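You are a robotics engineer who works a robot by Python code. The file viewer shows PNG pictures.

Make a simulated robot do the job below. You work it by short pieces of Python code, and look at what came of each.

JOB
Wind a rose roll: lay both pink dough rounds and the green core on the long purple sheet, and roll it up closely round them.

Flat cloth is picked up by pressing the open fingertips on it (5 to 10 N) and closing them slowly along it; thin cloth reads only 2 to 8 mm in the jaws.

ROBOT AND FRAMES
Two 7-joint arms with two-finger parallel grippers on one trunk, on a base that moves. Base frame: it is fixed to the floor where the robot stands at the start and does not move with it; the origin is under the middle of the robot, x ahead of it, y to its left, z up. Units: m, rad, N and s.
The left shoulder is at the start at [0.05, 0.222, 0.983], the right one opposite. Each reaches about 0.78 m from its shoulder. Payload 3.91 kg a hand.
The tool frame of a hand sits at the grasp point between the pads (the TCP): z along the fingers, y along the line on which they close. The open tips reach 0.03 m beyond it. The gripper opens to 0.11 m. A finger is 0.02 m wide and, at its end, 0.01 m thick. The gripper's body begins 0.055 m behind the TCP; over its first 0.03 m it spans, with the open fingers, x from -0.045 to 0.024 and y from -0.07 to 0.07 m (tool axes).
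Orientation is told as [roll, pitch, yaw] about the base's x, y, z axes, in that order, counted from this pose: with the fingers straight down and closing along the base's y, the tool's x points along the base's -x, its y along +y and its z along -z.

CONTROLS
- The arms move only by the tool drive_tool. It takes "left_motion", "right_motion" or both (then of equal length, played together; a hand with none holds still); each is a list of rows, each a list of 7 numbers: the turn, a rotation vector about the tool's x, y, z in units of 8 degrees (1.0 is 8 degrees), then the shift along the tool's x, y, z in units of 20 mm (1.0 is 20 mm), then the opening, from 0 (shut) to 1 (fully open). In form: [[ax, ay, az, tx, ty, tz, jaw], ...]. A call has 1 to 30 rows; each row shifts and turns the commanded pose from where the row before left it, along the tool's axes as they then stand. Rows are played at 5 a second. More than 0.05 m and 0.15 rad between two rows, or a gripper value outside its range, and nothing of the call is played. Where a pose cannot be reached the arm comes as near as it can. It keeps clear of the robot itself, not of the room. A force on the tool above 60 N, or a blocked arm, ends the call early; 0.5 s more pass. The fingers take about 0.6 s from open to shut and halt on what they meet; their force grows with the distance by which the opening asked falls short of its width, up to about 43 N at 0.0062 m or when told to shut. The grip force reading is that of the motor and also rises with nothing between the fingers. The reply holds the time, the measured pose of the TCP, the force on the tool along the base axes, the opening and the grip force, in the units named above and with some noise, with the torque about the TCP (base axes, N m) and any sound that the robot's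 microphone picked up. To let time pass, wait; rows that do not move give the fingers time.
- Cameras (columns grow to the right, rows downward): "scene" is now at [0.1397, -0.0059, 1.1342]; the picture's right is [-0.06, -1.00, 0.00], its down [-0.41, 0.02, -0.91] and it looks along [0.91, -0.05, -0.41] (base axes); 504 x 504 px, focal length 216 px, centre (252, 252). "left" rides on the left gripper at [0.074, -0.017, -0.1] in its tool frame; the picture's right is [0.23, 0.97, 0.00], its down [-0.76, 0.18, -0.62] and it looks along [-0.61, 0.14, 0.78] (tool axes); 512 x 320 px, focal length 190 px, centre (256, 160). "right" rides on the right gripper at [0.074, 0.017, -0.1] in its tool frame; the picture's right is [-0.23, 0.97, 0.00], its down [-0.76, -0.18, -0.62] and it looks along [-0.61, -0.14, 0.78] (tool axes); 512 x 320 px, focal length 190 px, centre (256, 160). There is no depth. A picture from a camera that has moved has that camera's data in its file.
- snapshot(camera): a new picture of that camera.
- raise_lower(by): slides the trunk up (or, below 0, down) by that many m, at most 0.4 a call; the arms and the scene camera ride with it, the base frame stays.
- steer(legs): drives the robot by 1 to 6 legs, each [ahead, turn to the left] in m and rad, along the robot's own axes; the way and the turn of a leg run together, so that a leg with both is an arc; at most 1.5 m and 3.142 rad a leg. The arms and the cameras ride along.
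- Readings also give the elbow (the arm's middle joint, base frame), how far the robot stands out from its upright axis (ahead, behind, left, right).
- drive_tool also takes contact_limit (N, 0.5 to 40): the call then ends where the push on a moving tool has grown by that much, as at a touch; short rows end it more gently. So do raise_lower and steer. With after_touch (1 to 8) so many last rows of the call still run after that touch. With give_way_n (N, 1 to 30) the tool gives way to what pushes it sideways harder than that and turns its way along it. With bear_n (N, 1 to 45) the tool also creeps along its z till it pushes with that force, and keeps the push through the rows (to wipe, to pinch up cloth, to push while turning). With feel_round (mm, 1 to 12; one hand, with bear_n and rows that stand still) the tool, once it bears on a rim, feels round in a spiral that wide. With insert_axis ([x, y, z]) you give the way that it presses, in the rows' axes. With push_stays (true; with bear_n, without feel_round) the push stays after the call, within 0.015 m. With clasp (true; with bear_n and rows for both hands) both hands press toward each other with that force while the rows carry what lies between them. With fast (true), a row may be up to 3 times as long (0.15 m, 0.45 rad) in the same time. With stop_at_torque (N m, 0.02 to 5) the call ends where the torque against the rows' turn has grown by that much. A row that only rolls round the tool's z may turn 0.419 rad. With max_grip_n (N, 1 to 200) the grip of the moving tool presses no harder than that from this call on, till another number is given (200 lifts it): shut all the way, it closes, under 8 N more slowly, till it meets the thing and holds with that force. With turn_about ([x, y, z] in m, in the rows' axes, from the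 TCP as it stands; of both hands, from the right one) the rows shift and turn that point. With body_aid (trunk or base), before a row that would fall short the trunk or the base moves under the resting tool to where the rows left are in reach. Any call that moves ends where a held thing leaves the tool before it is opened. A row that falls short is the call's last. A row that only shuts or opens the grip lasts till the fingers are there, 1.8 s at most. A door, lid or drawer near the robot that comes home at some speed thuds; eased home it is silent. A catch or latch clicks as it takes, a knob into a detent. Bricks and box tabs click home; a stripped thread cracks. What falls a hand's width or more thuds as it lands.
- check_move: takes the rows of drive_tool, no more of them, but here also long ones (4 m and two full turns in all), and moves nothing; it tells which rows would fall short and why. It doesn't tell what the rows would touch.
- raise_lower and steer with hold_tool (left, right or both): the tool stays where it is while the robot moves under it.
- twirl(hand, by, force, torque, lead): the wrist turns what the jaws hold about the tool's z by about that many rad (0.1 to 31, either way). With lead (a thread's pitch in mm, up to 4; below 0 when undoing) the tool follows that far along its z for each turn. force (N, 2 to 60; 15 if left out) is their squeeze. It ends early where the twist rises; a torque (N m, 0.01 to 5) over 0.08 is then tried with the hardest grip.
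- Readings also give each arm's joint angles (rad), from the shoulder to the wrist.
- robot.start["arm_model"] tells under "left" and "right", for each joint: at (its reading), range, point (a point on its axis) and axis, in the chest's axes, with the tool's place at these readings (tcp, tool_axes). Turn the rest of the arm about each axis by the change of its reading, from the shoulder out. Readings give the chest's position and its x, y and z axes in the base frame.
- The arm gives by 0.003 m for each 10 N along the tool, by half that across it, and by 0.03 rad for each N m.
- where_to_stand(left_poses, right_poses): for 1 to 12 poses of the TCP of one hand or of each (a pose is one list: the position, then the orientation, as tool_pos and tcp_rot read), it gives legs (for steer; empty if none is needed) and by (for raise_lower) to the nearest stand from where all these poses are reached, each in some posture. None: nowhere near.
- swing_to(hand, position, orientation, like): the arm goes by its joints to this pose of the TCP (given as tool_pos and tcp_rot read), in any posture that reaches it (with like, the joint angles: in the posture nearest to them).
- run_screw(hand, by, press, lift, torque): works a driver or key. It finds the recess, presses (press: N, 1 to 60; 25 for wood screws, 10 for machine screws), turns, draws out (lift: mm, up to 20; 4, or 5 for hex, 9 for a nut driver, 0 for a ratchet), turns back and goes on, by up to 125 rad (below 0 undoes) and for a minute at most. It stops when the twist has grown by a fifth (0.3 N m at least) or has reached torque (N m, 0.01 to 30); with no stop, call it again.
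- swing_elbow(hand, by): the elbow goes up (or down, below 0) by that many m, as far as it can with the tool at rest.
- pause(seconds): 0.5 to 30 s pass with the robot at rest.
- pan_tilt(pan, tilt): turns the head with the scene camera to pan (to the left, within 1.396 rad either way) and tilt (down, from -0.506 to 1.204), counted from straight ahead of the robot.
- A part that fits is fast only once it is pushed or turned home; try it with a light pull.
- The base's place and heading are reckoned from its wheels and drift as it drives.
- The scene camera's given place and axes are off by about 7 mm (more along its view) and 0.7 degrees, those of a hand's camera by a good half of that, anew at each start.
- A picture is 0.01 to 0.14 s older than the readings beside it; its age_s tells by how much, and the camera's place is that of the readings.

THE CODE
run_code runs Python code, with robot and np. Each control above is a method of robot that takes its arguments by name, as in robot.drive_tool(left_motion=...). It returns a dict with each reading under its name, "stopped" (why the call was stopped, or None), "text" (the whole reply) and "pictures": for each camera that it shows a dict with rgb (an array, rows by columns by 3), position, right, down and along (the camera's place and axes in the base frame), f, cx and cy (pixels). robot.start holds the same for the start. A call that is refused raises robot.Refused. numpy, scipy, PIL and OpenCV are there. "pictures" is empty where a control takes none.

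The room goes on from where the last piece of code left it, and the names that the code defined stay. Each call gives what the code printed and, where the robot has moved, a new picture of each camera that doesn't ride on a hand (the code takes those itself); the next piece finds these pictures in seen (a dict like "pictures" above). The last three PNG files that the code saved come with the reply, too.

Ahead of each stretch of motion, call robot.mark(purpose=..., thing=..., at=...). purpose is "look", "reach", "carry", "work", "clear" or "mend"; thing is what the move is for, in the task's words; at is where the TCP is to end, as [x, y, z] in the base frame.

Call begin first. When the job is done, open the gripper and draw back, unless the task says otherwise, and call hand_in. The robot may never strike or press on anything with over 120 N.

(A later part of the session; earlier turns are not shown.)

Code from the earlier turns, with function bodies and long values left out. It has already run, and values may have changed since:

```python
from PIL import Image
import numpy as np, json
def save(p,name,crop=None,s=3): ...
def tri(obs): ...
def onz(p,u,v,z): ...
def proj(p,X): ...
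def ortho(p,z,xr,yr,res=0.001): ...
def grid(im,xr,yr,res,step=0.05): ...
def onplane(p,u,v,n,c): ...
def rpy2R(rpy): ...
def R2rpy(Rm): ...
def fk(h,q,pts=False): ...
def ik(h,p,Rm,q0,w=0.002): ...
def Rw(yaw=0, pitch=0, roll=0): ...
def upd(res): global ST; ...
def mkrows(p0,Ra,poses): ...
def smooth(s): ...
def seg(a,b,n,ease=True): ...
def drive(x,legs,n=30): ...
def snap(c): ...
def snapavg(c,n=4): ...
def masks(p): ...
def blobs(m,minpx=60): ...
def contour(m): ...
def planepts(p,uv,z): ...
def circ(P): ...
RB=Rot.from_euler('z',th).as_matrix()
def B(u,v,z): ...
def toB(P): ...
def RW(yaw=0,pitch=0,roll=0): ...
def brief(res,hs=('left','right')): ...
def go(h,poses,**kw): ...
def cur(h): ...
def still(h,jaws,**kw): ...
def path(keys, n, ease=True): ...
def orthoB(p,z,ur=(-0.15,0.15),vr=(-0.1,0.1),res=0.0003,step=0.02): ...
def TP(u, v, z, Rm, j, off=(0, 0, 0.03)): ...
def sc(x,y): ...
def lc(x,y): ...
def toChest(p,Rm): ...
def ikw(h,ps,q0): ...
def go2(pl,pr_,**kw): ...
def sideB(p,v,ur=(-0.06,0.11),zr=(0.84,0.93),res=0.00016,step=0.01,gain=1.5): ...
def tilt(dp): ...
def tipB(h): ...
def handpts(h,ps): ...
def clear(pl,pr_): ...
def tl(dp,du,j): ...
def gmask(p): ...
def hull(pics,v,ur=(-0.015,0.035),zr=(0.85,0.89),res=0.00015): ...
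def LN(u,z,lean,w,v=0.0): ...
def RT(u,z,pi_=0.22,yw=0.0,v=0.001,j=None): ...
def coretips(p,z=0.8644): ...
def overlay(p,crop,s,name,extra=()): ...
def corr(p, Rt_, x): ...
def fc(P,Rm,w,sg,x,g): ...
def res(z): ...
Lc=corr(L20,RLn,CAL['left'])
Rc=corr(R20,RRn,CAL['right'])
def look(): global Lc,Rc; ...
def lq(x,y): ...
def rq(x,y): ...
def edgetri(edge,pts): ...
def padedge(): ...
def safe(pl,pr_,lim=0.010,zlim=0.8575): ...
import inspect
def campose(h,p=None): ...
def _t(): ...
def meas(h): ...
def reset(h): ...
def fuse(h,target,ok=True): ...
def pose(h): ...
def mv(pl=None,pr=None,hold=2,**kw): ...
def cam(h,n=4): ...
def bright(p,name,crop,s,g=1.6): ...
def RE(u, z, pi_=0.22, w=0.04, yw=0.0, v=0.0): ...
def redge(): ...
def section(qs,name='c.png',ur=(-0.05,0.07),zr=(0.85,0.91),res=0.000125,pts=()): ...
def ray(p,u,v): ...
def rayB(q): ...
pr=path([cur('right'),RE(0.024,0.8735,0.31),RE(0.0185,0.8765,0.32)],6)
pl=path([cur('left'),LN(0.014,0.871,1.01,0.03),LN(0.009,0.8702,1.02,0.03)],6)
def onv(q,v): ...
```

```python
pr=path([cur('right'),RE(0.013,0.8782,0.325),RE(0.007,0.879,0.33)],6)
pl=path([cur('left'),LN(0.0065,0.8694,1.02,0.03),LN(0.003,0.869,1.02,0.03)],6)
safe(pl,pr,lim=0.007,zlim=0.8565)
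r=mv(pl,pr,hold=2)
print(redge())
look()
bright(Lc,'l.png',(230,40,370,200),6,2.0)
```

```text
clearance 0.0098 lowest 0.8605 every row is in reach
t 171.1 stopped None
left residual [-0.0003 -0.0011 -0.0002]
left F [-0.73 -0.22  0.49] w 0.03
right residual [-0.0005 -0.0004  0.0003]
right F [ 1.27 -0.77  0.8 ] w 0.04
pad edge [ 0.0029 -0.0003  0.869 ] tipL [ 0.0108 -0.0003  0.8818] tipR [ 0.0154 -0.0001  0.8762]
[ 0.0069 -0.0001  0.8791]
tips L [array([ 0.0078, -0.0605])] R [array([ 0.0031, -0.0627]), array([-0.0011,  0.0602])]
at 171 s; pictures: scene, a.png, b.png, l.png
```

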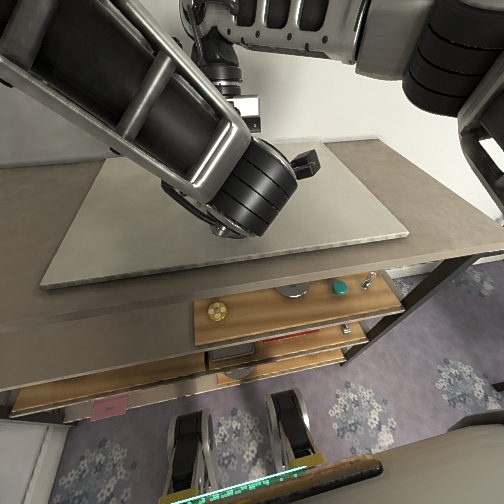

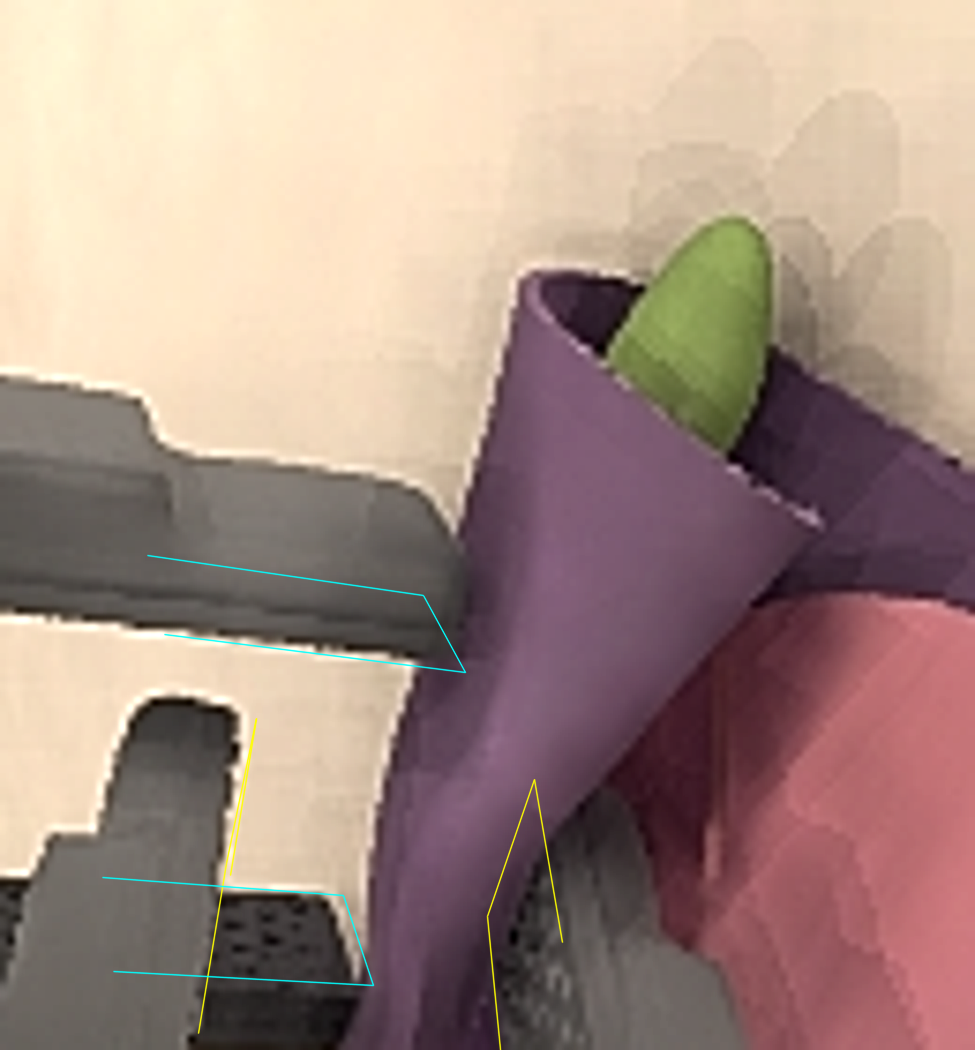

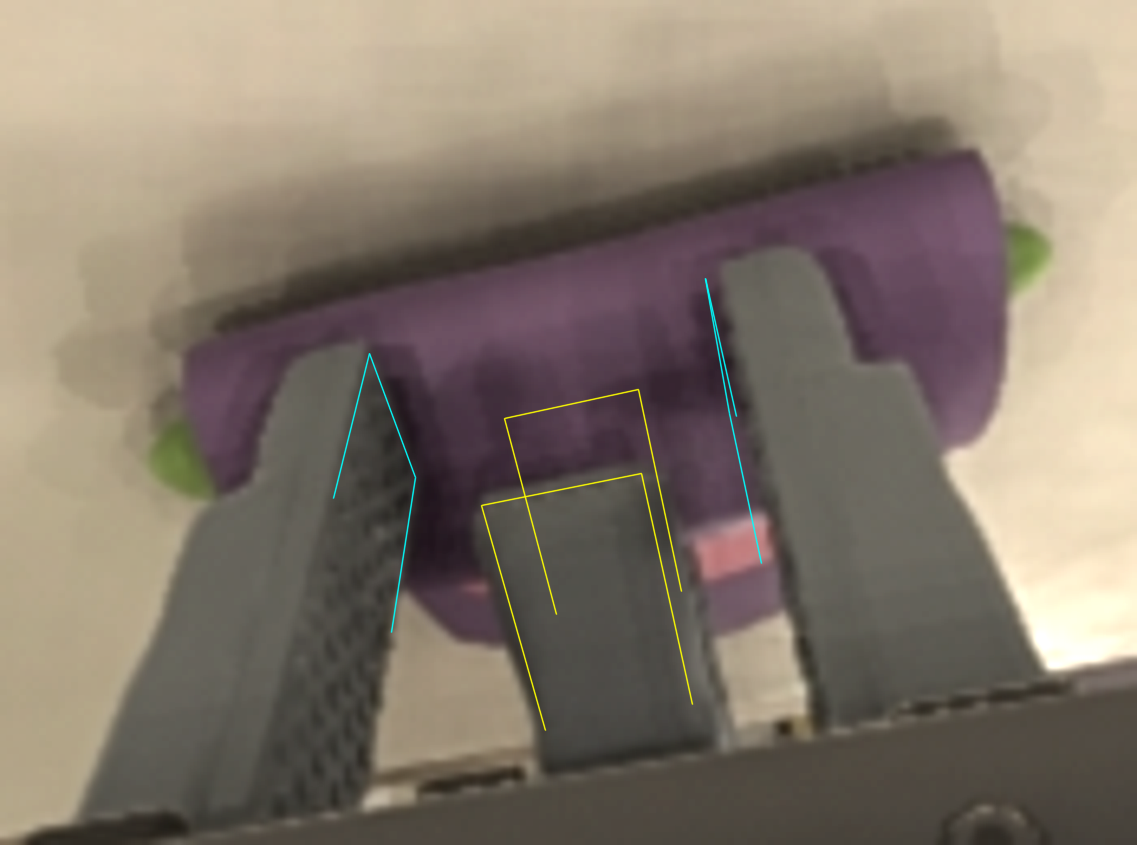

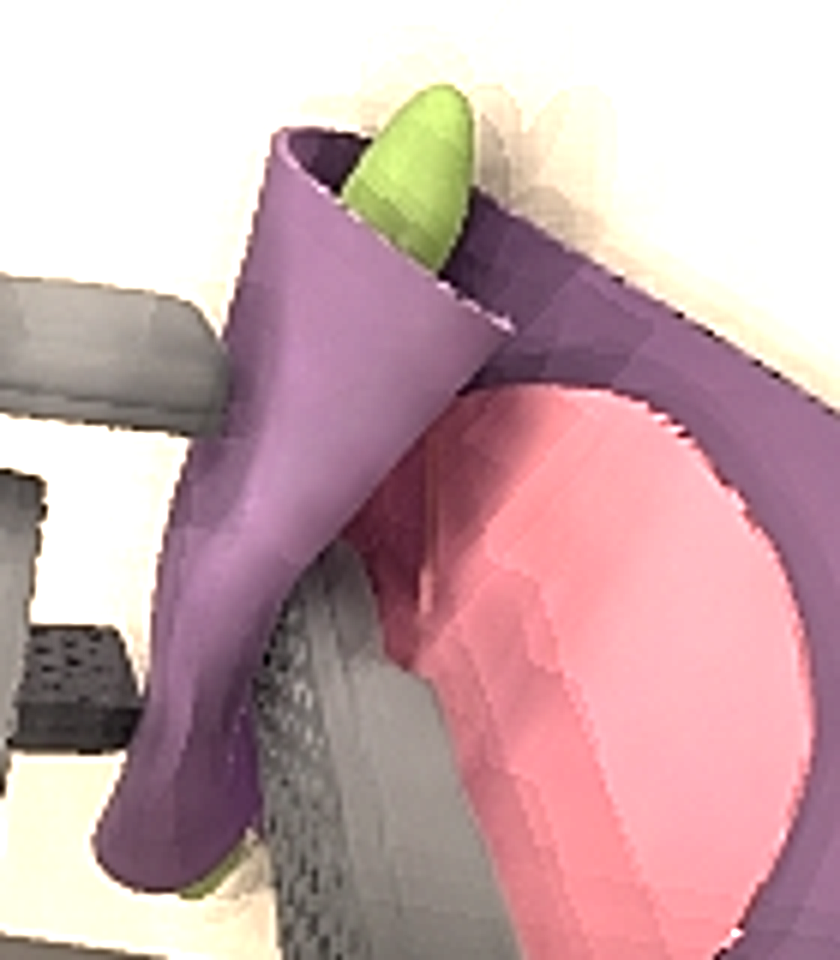

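```python
for v in(-0.042,-0.044,-0.046): print(v,onv(lq(822,522),v))
section([(lq(385,790),(255,0,0)),(lq(368,920),(255,0,0)),(rq(550,247),(0,0,255)),(rq(730,525),(0,0,255)),(rq(450,590),(0,0,255)),(lq(610,775),(200,0,200)),(lq(560,835),(0,150,0)),(lq(505,930),(0,150,0))],ur=(-0.06,0.06))
bright(Lc,'l.png',(250,80,330,170),11,2.8)
im=orthoB(Lc,0.859,ur=(-0.10,0.06),vr=(-0.08,0.08),res=0.0002,step=0.01)
(Image.fromarray(im) if isinstance(im,np.ndarray) else im).save('o.png')
```

```text
-0.042 [-0.0074 -0.042   0.8546]
-0.044 [-0.0124 -0.044   0.861 ]
-0.046 [-0.0174 -0.046   0.8674]
at 171 s; pictures: c.png, l.png, o.png
```

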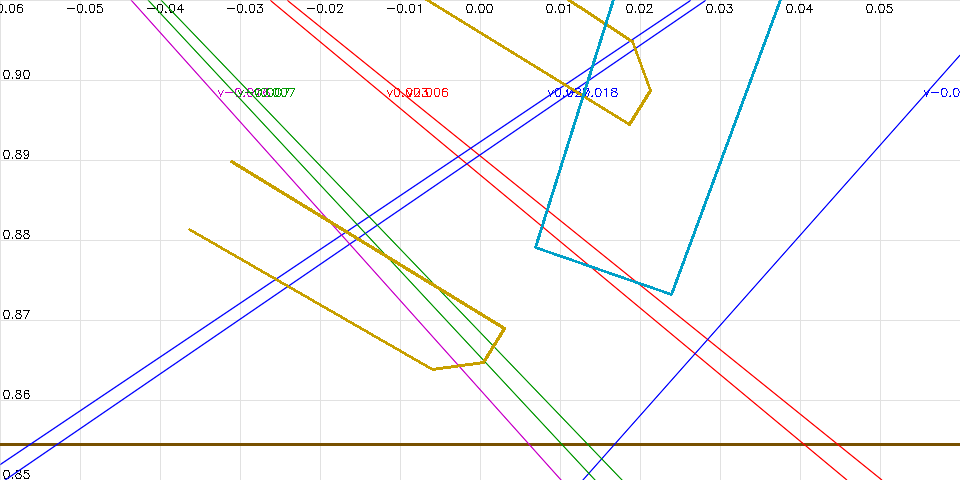

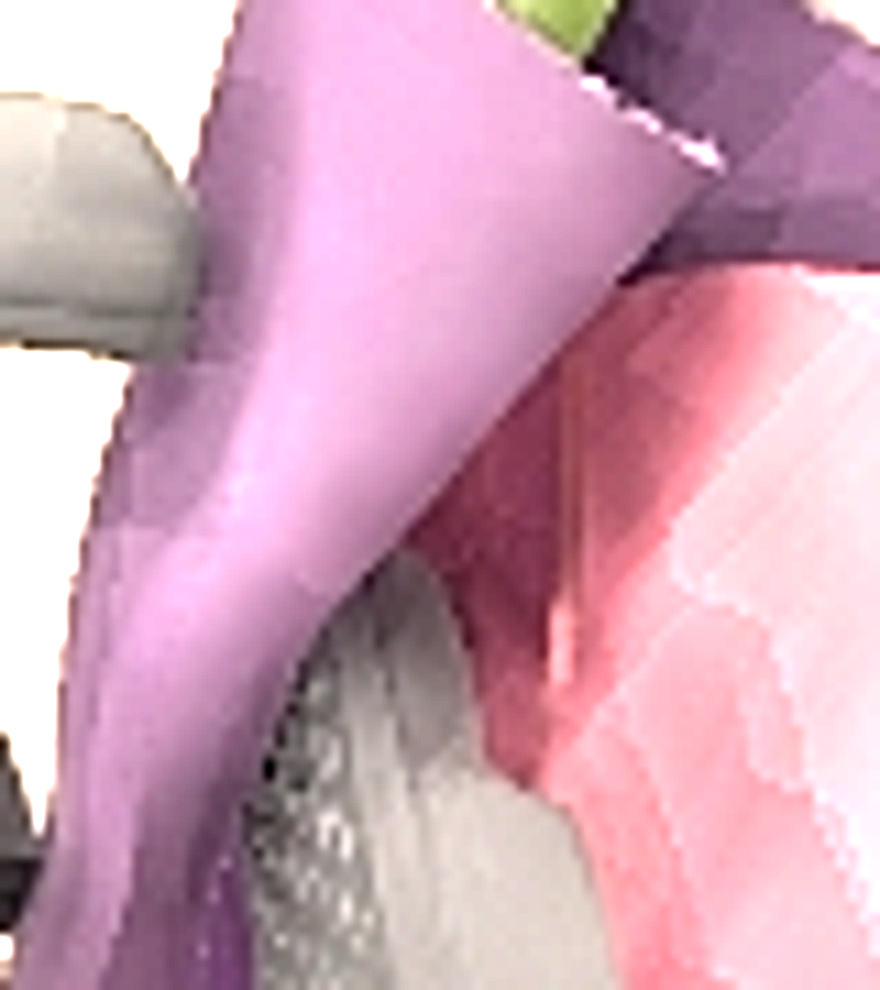

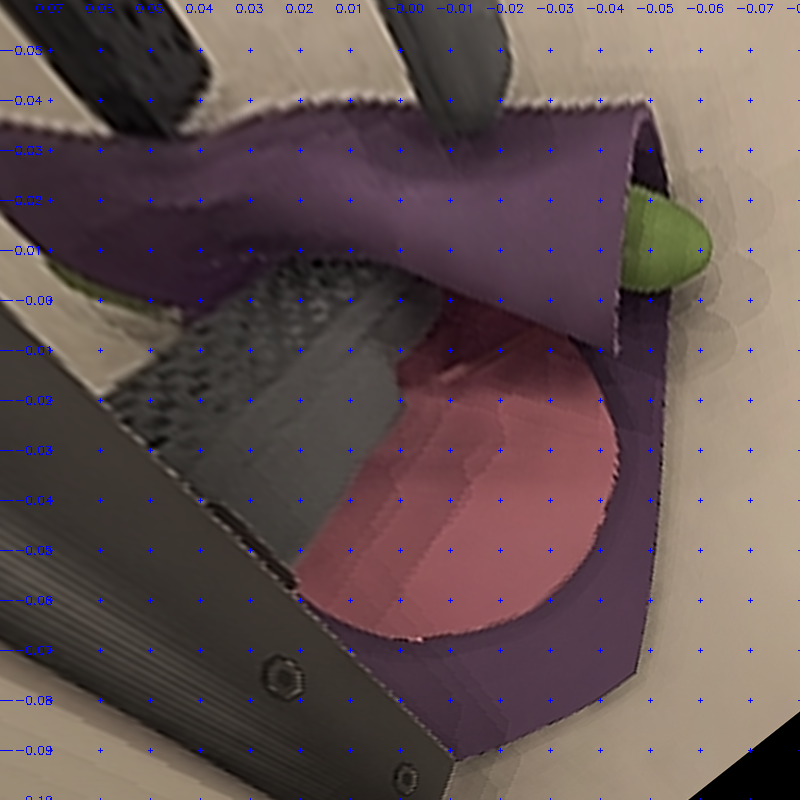

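```python
pr=seg(cur('right'),RE(0.0065,0.881,0.34),6)
pl=seg(cur('left'),LN(0.012,0.869,1.03,0.03,-0.001),6)
safe(pl,pr,lim=0.007,zlim=0.8565)
r=mv(pl,pr,hold=2)
print(redge())
look()
bright(Lc,'l.png',(230,40,370,200),6,2.0)
```

```text
clearance 0.0079 lowest 0.8604 every row is in reach
t 172.8 stopped None
left residual [-0.0009  0.0005  0.0001]
left F [-2.16  0.05 -0.47] w 0.0301
right residual [ 0.0012  0.0001 -0.0001]
right F [1.63 0.21 1.37] w 0.04
pad edge [ 0.0117 -0.0008  0.869 ] tipL [ 0.0194 -0.0008  0.8819] tipR [0.0153 0.     0.878 ]
[ 0.0069 -0.      0.881 ]
tips L [array([ 0.0107, -0.0606])] R [array([ 0.0051, -0.0628]), array([0.0062, 0.058 ])]
at 173 s; pictures: scene, a.png, b.png, l.png
```

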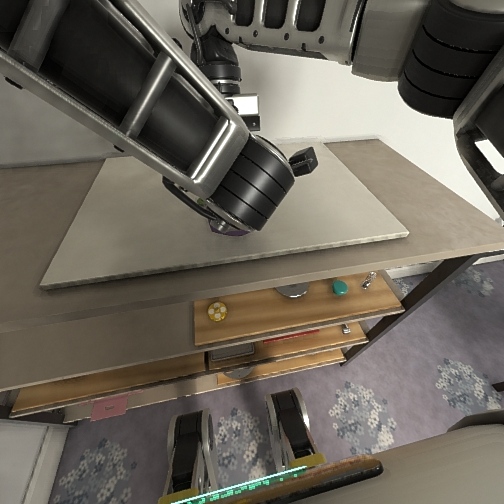

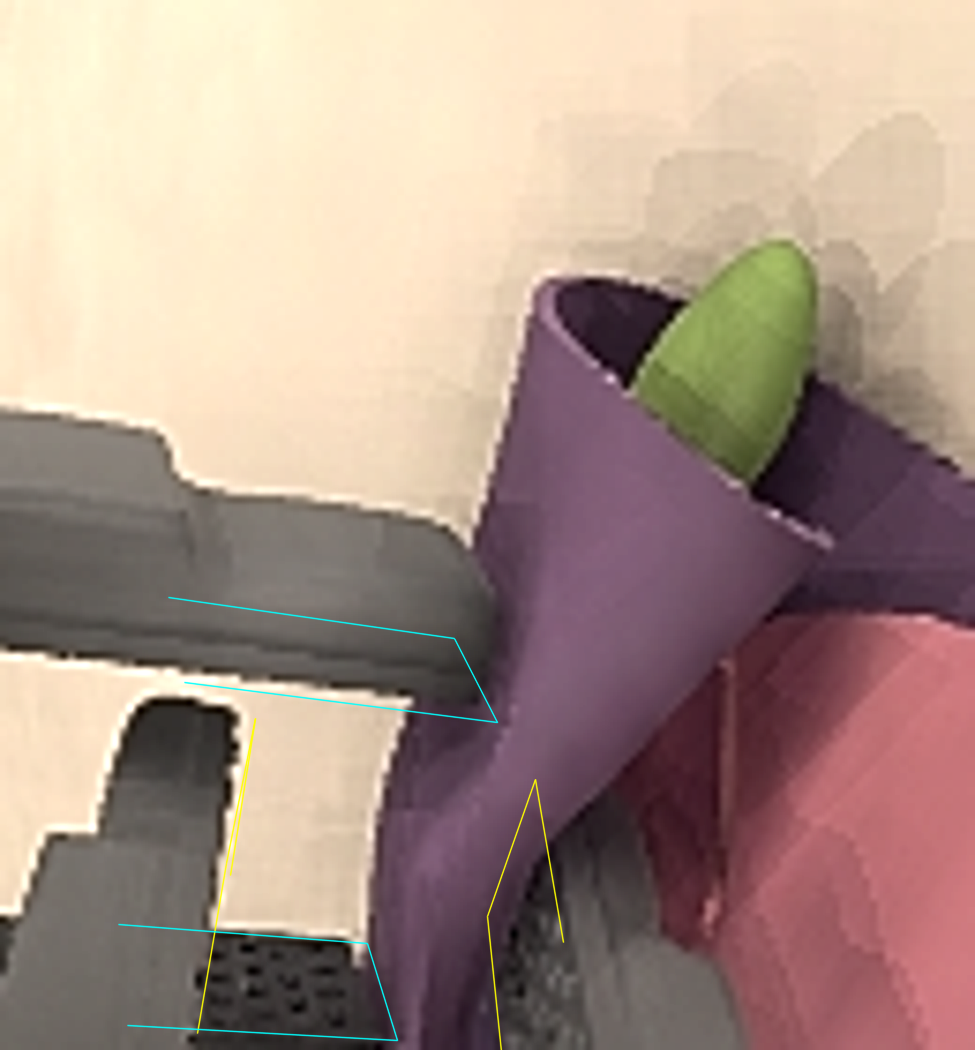

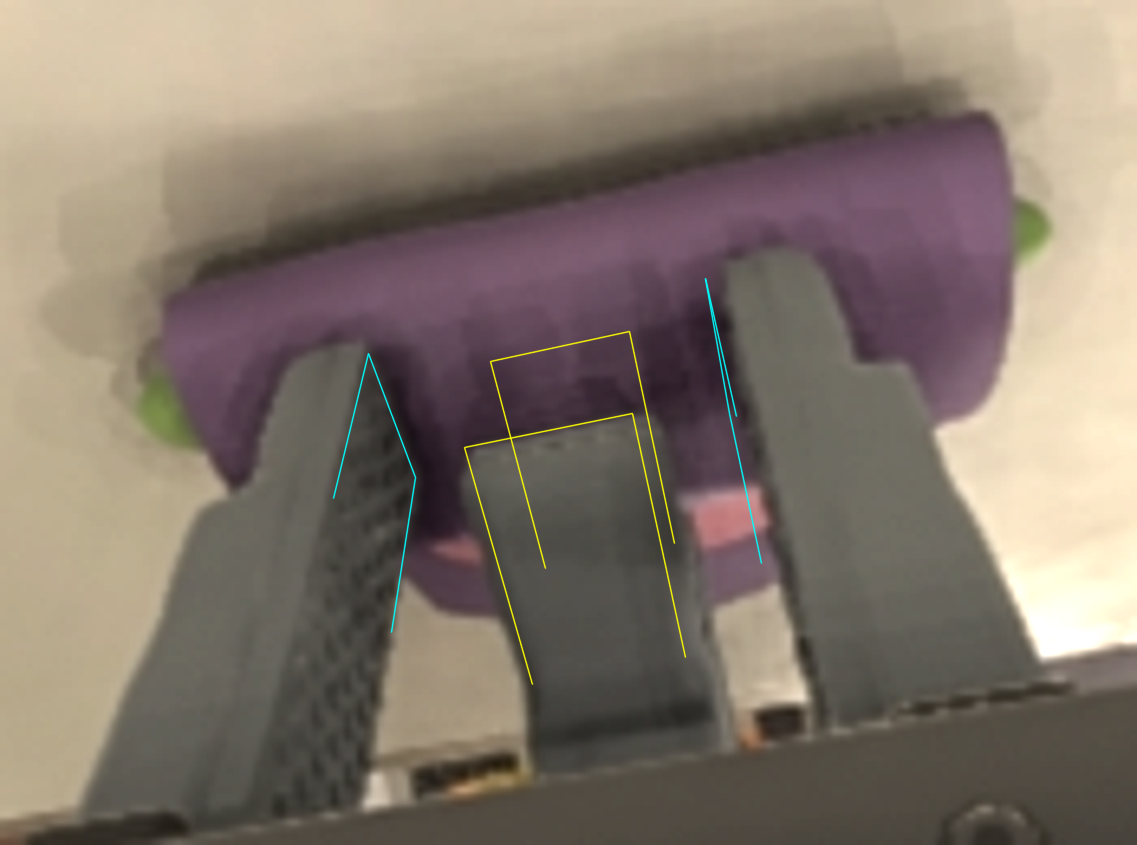

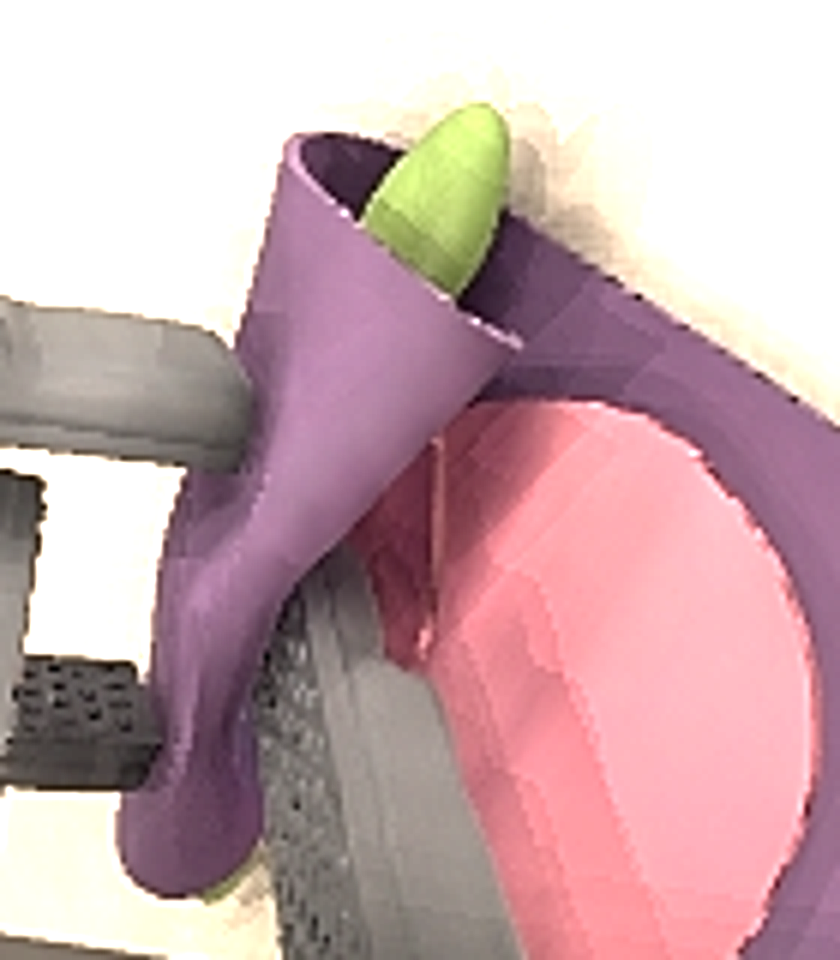

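```python
def ortho(p,z=0.859,name='o.png',ur=(-0.11,0.06),vr=(-0.08,0.08)):
    im=orthoB(p,z,ur=ur,vr=vr,res=0.0002,step=0.01)
    (Image.fromarray(im) if isinstance(im,np.ndarray) else im).save(name)
ortho(Lc)
for v in(-0.042,-0.044,-0.046): print(v,onv(lq(832,543),v))
section([(lq(380,800),(255,0,0)),(lq(368,920),(255,0,0)),(rq(550,204),(0,0,255)),(rq(730,490),(0,0,255)),(rq(450,540),(0,0,255)),(lq(615,775),(200,0,200)),(lq(560,835),(0,150,0)),(lq(505,930),(0,150,0))],ur=(-0.06,0.06))
```

```text
-0.042 [-0.0021 -0.042   0.8565]
-0.044 [-0.0068 -0.044   0.8627]
-0.046 [-0.0116 -0.046   0.8689]
at 173 s; pictures: o.png, c.png
```

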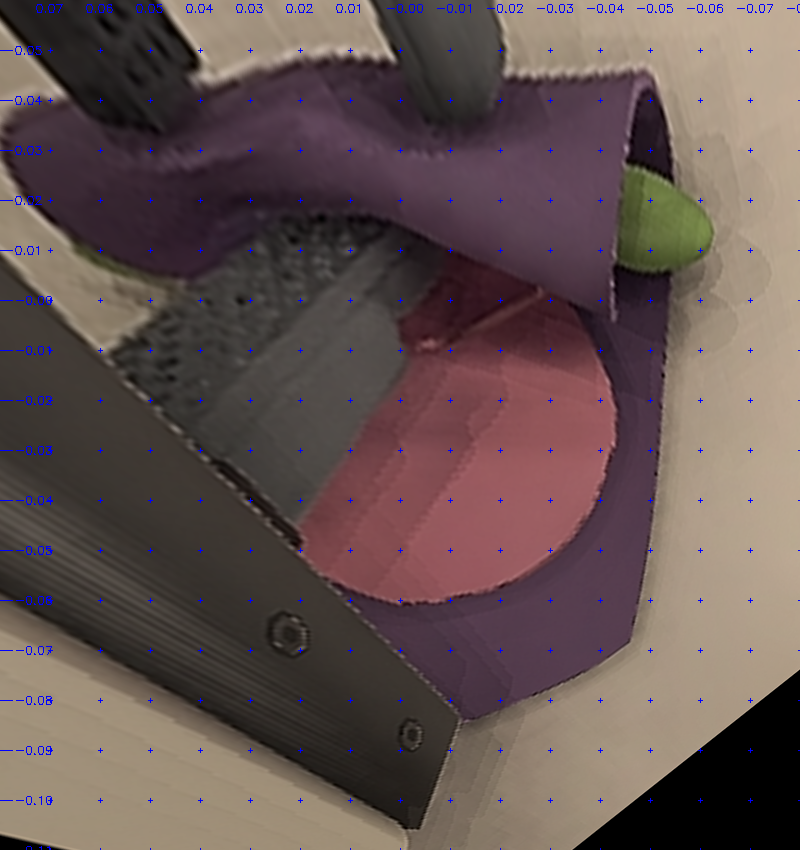

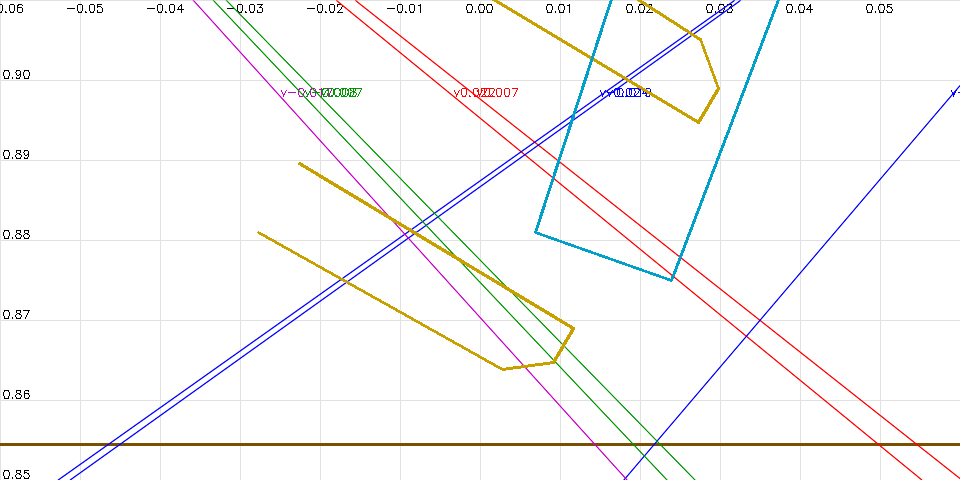

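```python
pr=path([cur('right'),RE(0.004,0.8805,0.335),RE(-0.001,0.879,0.32)],8)
pl=path([cur('left'),LN(0.006,0.869,1.03,0.03,-0.001),LN(-0.006,0.870,1.03,0.03,-0.001)],8)
safe(pl,pr,lim=0.007,zlim=0.8565)
r=mv(pl,pr,hold=2)
print(redge())
look()
bright(Lc,'l.png',(230,40,370,200),6,2.0)
```

```text
clearance 0.0084 lowest 0.8604 every row is in reach
t 174.9 stopped None
left residual [-0.0007  0.0012  0.0009]
left F [-0.17  0.   -0.18] w 0.03
right residual [-0.0007  0.001  -0.0002]
right F [-0.05  0.15  0.51] w 0.04
pad edge [-0.0062 -0.0006  0.8703] tipL [ 0.0015 -0.0006  0.8832] tipR [0.0073 0.0003 0.8761]
[-0.0013  0.0004  0.8789]
tips L [array([ 0.0078, -0.0614])] R [array([ 0.0057, -0.0629]), array([0.003 , 0.0597])]
at 175 s; pictures: scene, a.png, b.png, l.png
```

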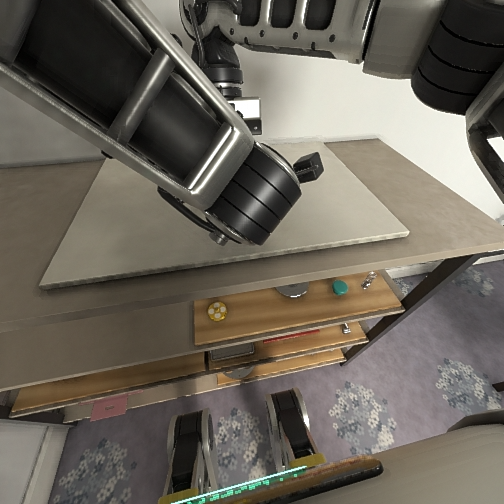

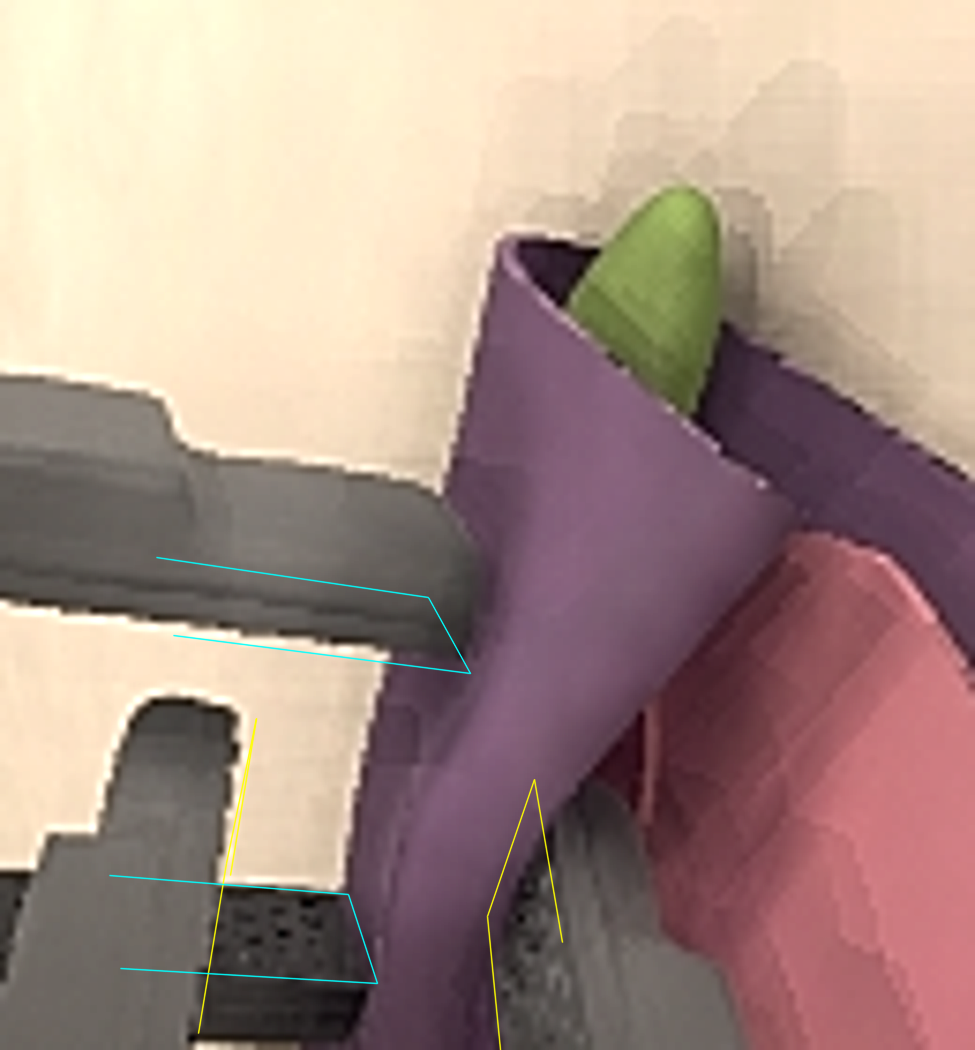

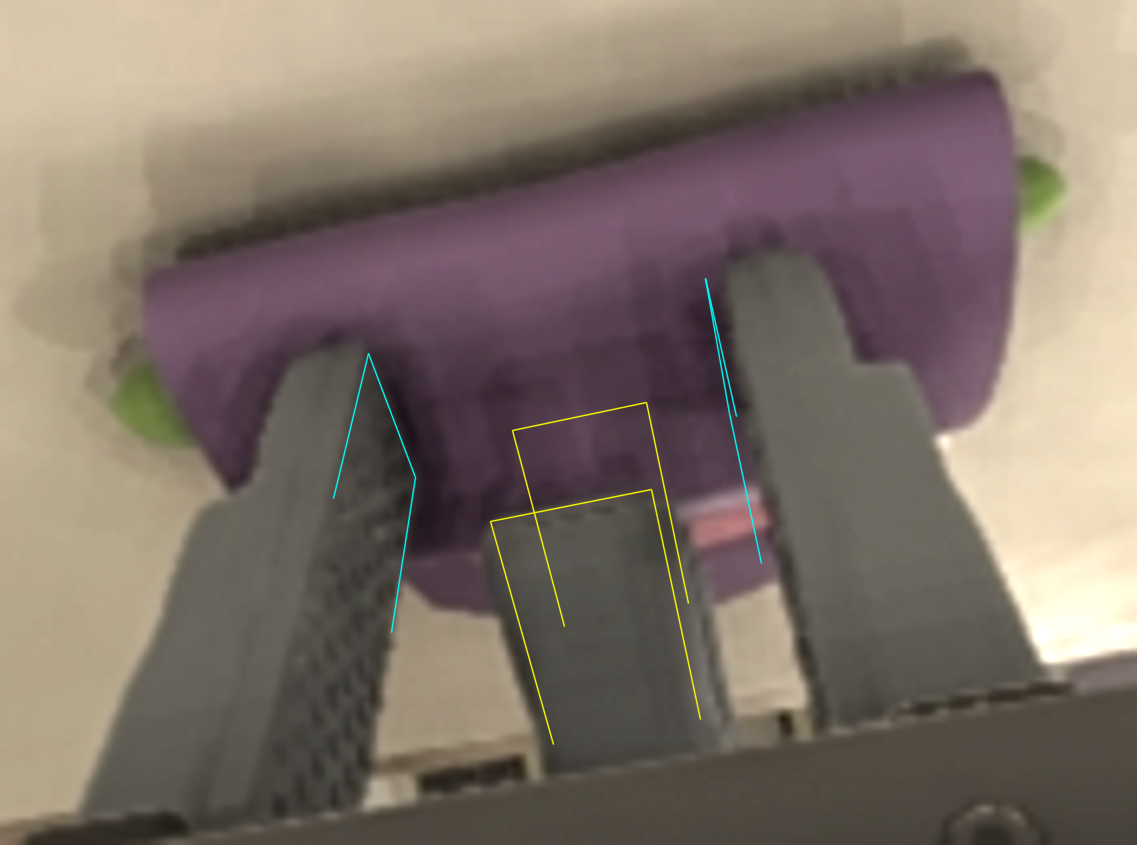

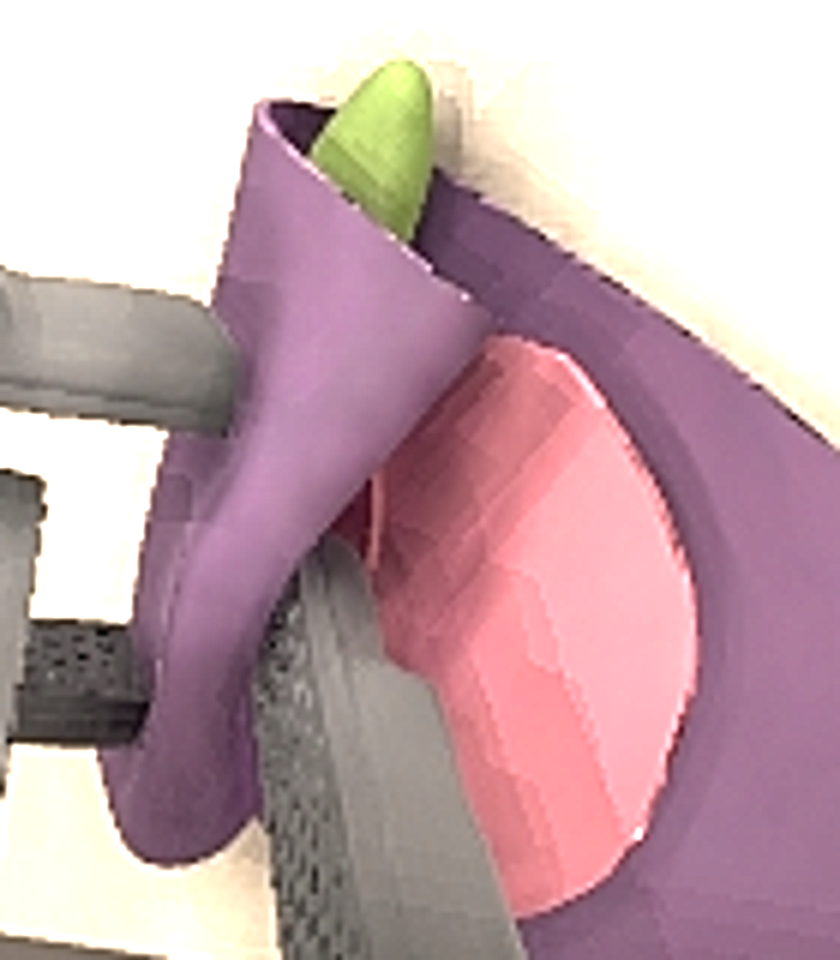

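```python
ortho(Lc)
for v in(-0.042,-0.044,-0.046): print(v,onv(lq(797,508),v))
section([(lq(362,790),(255,0,0)),(lq(345,900),(255,0,0)),(rq(550,180),(0,0,255)),(rq(730,495),(0,0,255)),(rq(450,555),(0,0,255)),(lq(600,765),(200,0,200)),(lq(560,820),(0,150,0)),(lq(505,910),(0,150,0))],ur=(-0.06,0.06))
bright(Lc,'l.png',(240,30,470,260),4.5,1.5)
```

```text
-0.042 [-0.0125 -0.042   0.8552]
-0.044 [-0.0177 -0.044   0.8616]
-0.046 [-0.023  -0.046   0.8679]
at 175 s; pictures: o.png, c.png, l.png
```

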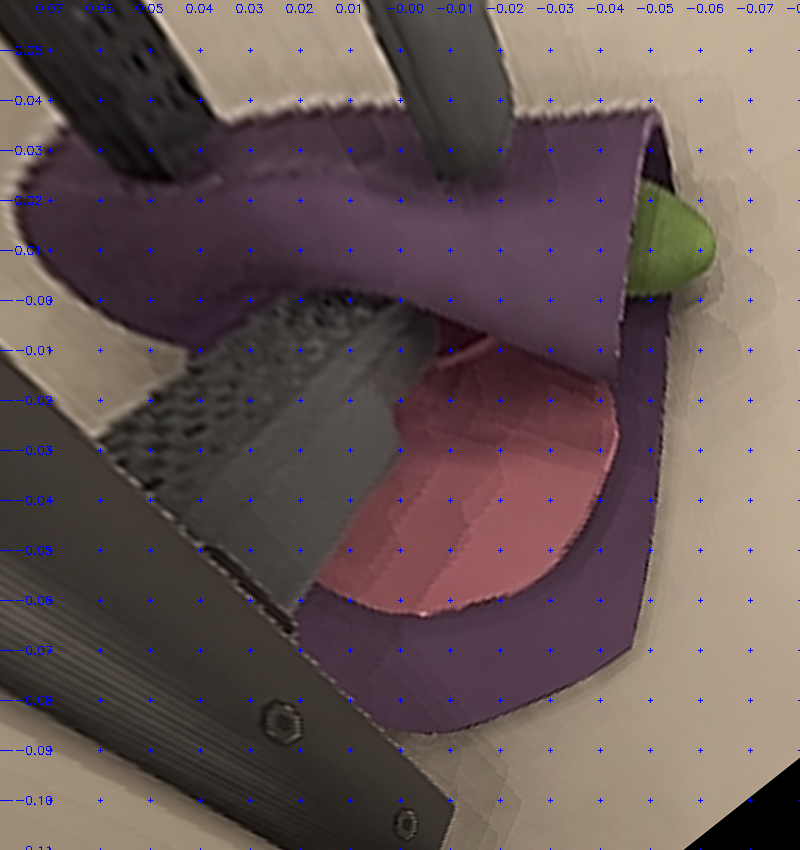

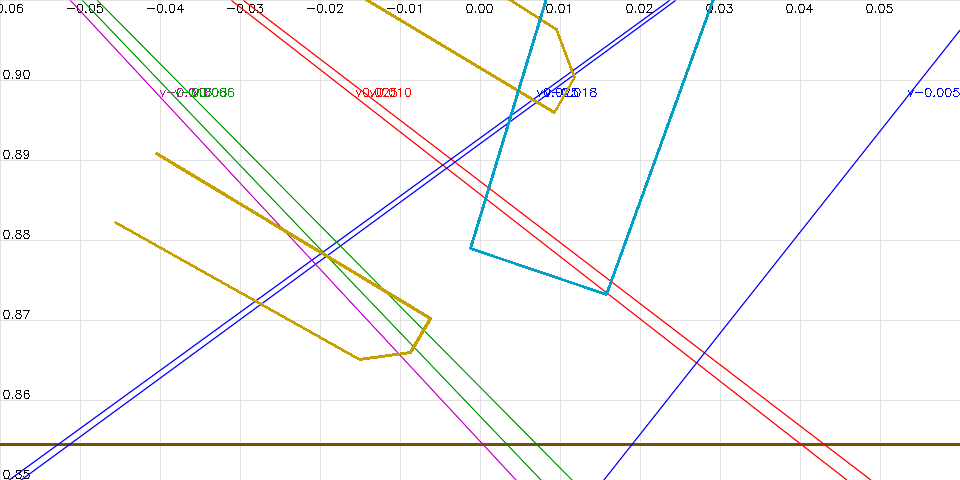

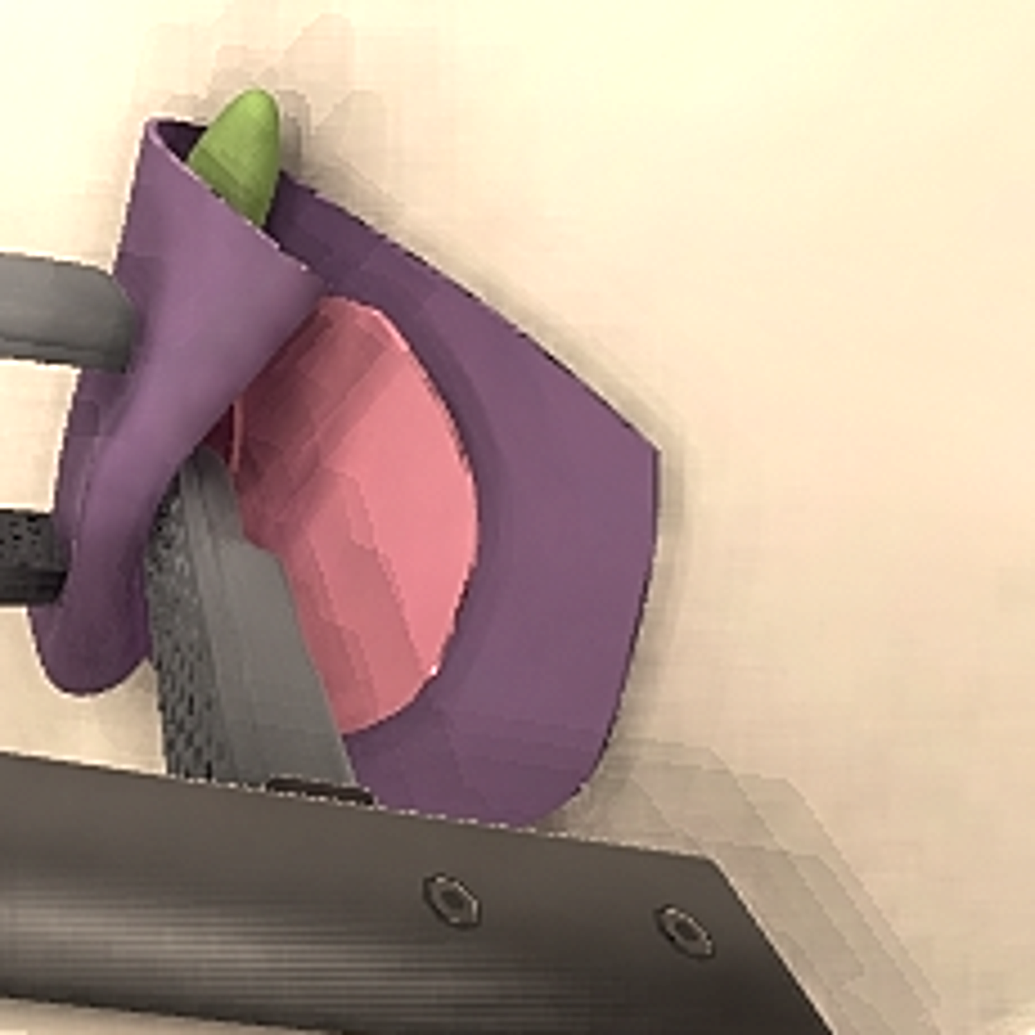

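```python
robot.mark(purpose='mend',thing='purple sheet: draw the loose first turn tight round the core',at=[float(x) for x in LN(0.031,0.8695,1.03,0.03)[0]])
pl=path([cur('left'),LN(0.006,0.870,1.03,0.03,-0.001),LN(0.017,0.870,1.03,0.03,-0.001)],9)
pr=path([cur('right'),RE(0.011,0.8805,0.32),RE(0.020,0.879,0.31),RE(0.028,0.875,0.30)],9)
safe(pl,pr,lim=0.007,zlim=0.8565)
r=mv(pl,pr,hold=2)
print(redge())
look()
ortho(Lc)
```

```text
clearance 0.009 lowest 0.8614 every row is in reach
t 177.2 stopped None
left residual [-0.0003 -0.001  -0.0006]
left F [-0.23  0.5  -0.19] w 0.03
right residual [-0.0004  0.0006  0.0008]
right F [ 0.29 -0.1   0.59] w 0.0399
pad edge [ 0.0169 -0.0013  0.8698] tipL [ 0.0246 -0.0013  0.8827] tipR [0.0365 0.0002 0.8726]
[0.0279 0.0002 0.8752]
tips L [array([ 0.0205, -0.0591]), array([0.0231, 0.0669])] R [array([ 0.0174, -0.0628]), array([0.014 , 0.0609])]
at 177 s; pictures: scene, a.png, b.png, o.png
```

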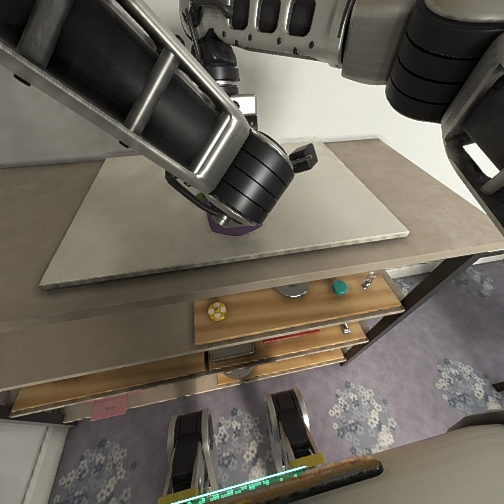

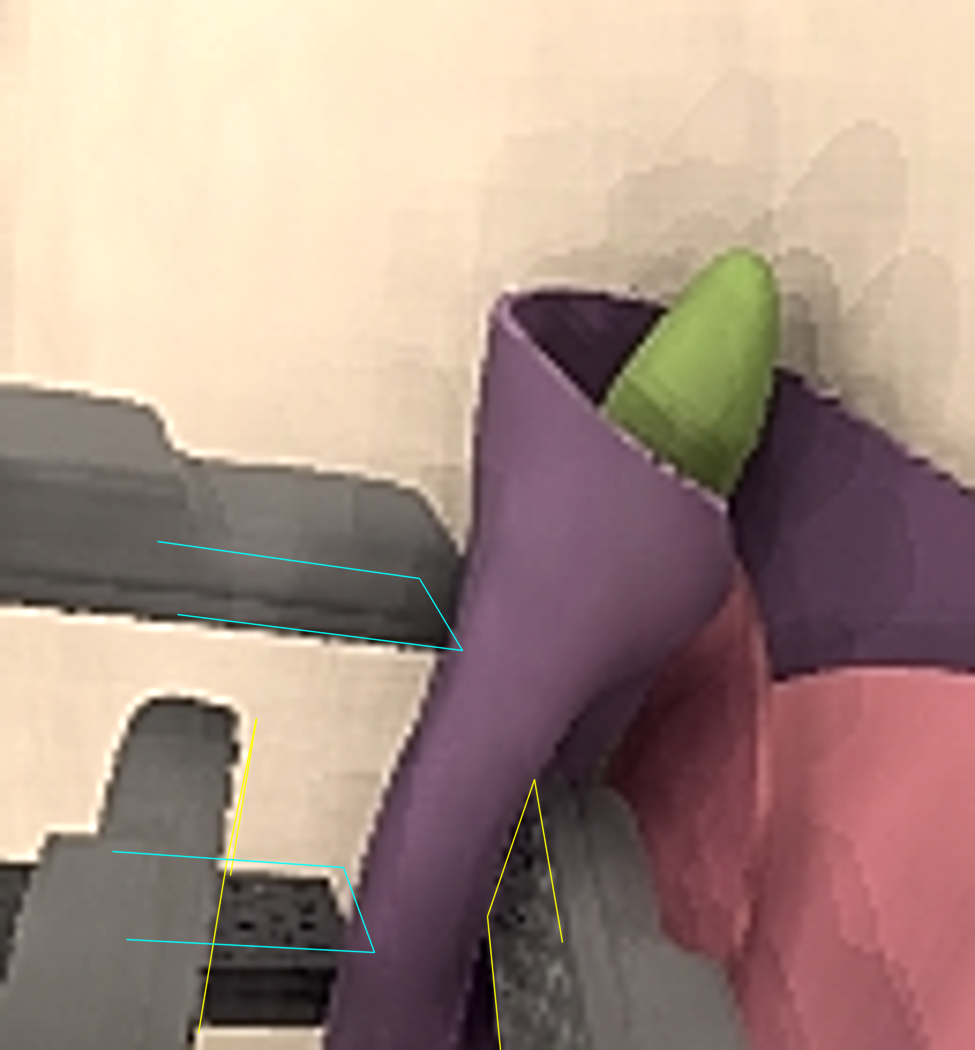

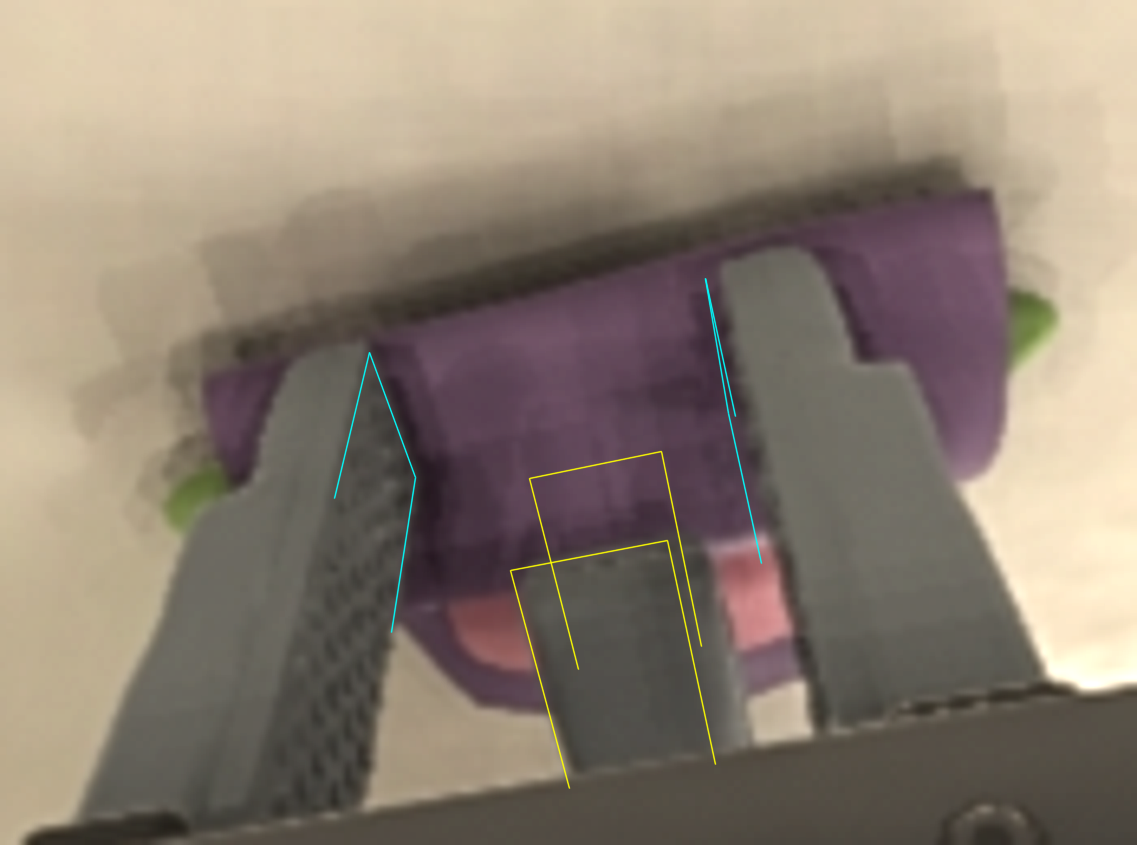

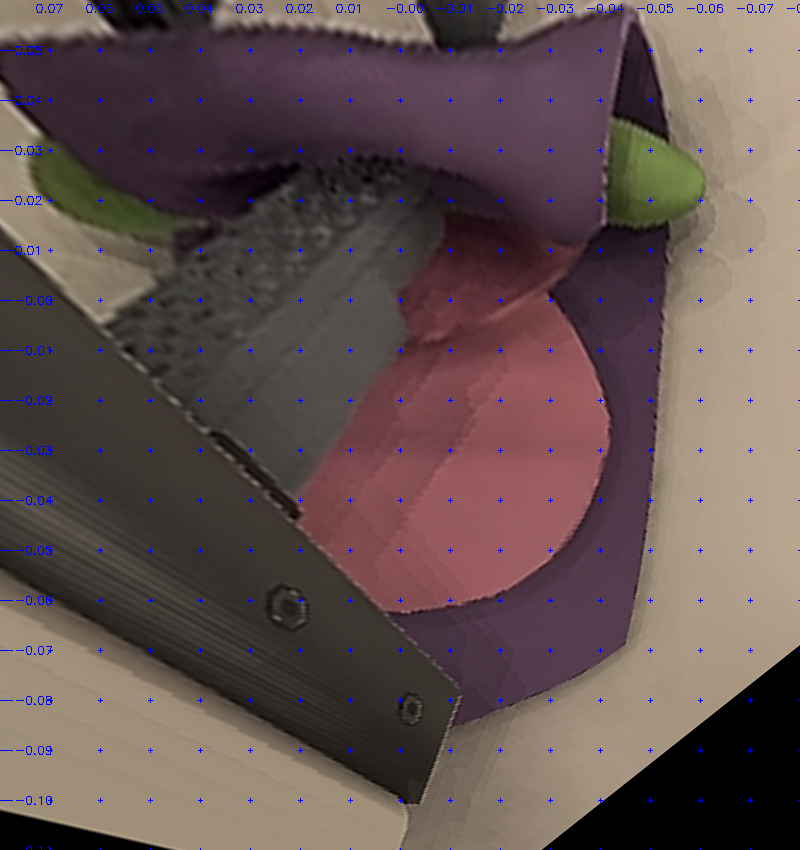

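```python
pl=path([cur('left'),LN(0.023,0.8695,1.03,0.03,-0.001),LN(0.031,0.8685,1.03,0.03,-0.001)],8)
pr=path([cur('right'),RE(0.039,0.870,0.28),RE(0.049,0.864,0.26)],8)
safe(pl,pr,lim=0.007,zlim=0.8565)
r=mv(pl,pr,hold=2)
print(redge())
look()
ortho(Lc,ur=(-0.09,0.08))
```

```text
clearance 0.0087 lowest 0.8591 every row is in reach
t 179.3 stopped None
left residual [ 0.0009 -0.0002  0.0008]
left F [-0.68  0.4   0.86] w 0.0298
right residual [ 0.0009 -0.0001  0.0007]
right F [0.59 0.12 0.69] w 0.0399
pad edge [ 0.0314 -0.0011  0.8688] tipL [ 0.039  -0.0011  0.8816] tipR [ 0.0579 -0.0001  0.8619]
[ 0.0492 -0.      0.8642]
tips L [array([ 0.0333, -0.0585]), array([0.0372, 0.0615])] R [array([ 0.0299, -0.061 ])]
at 179 s; pictures: scene, a.png, b.png, o.png
```

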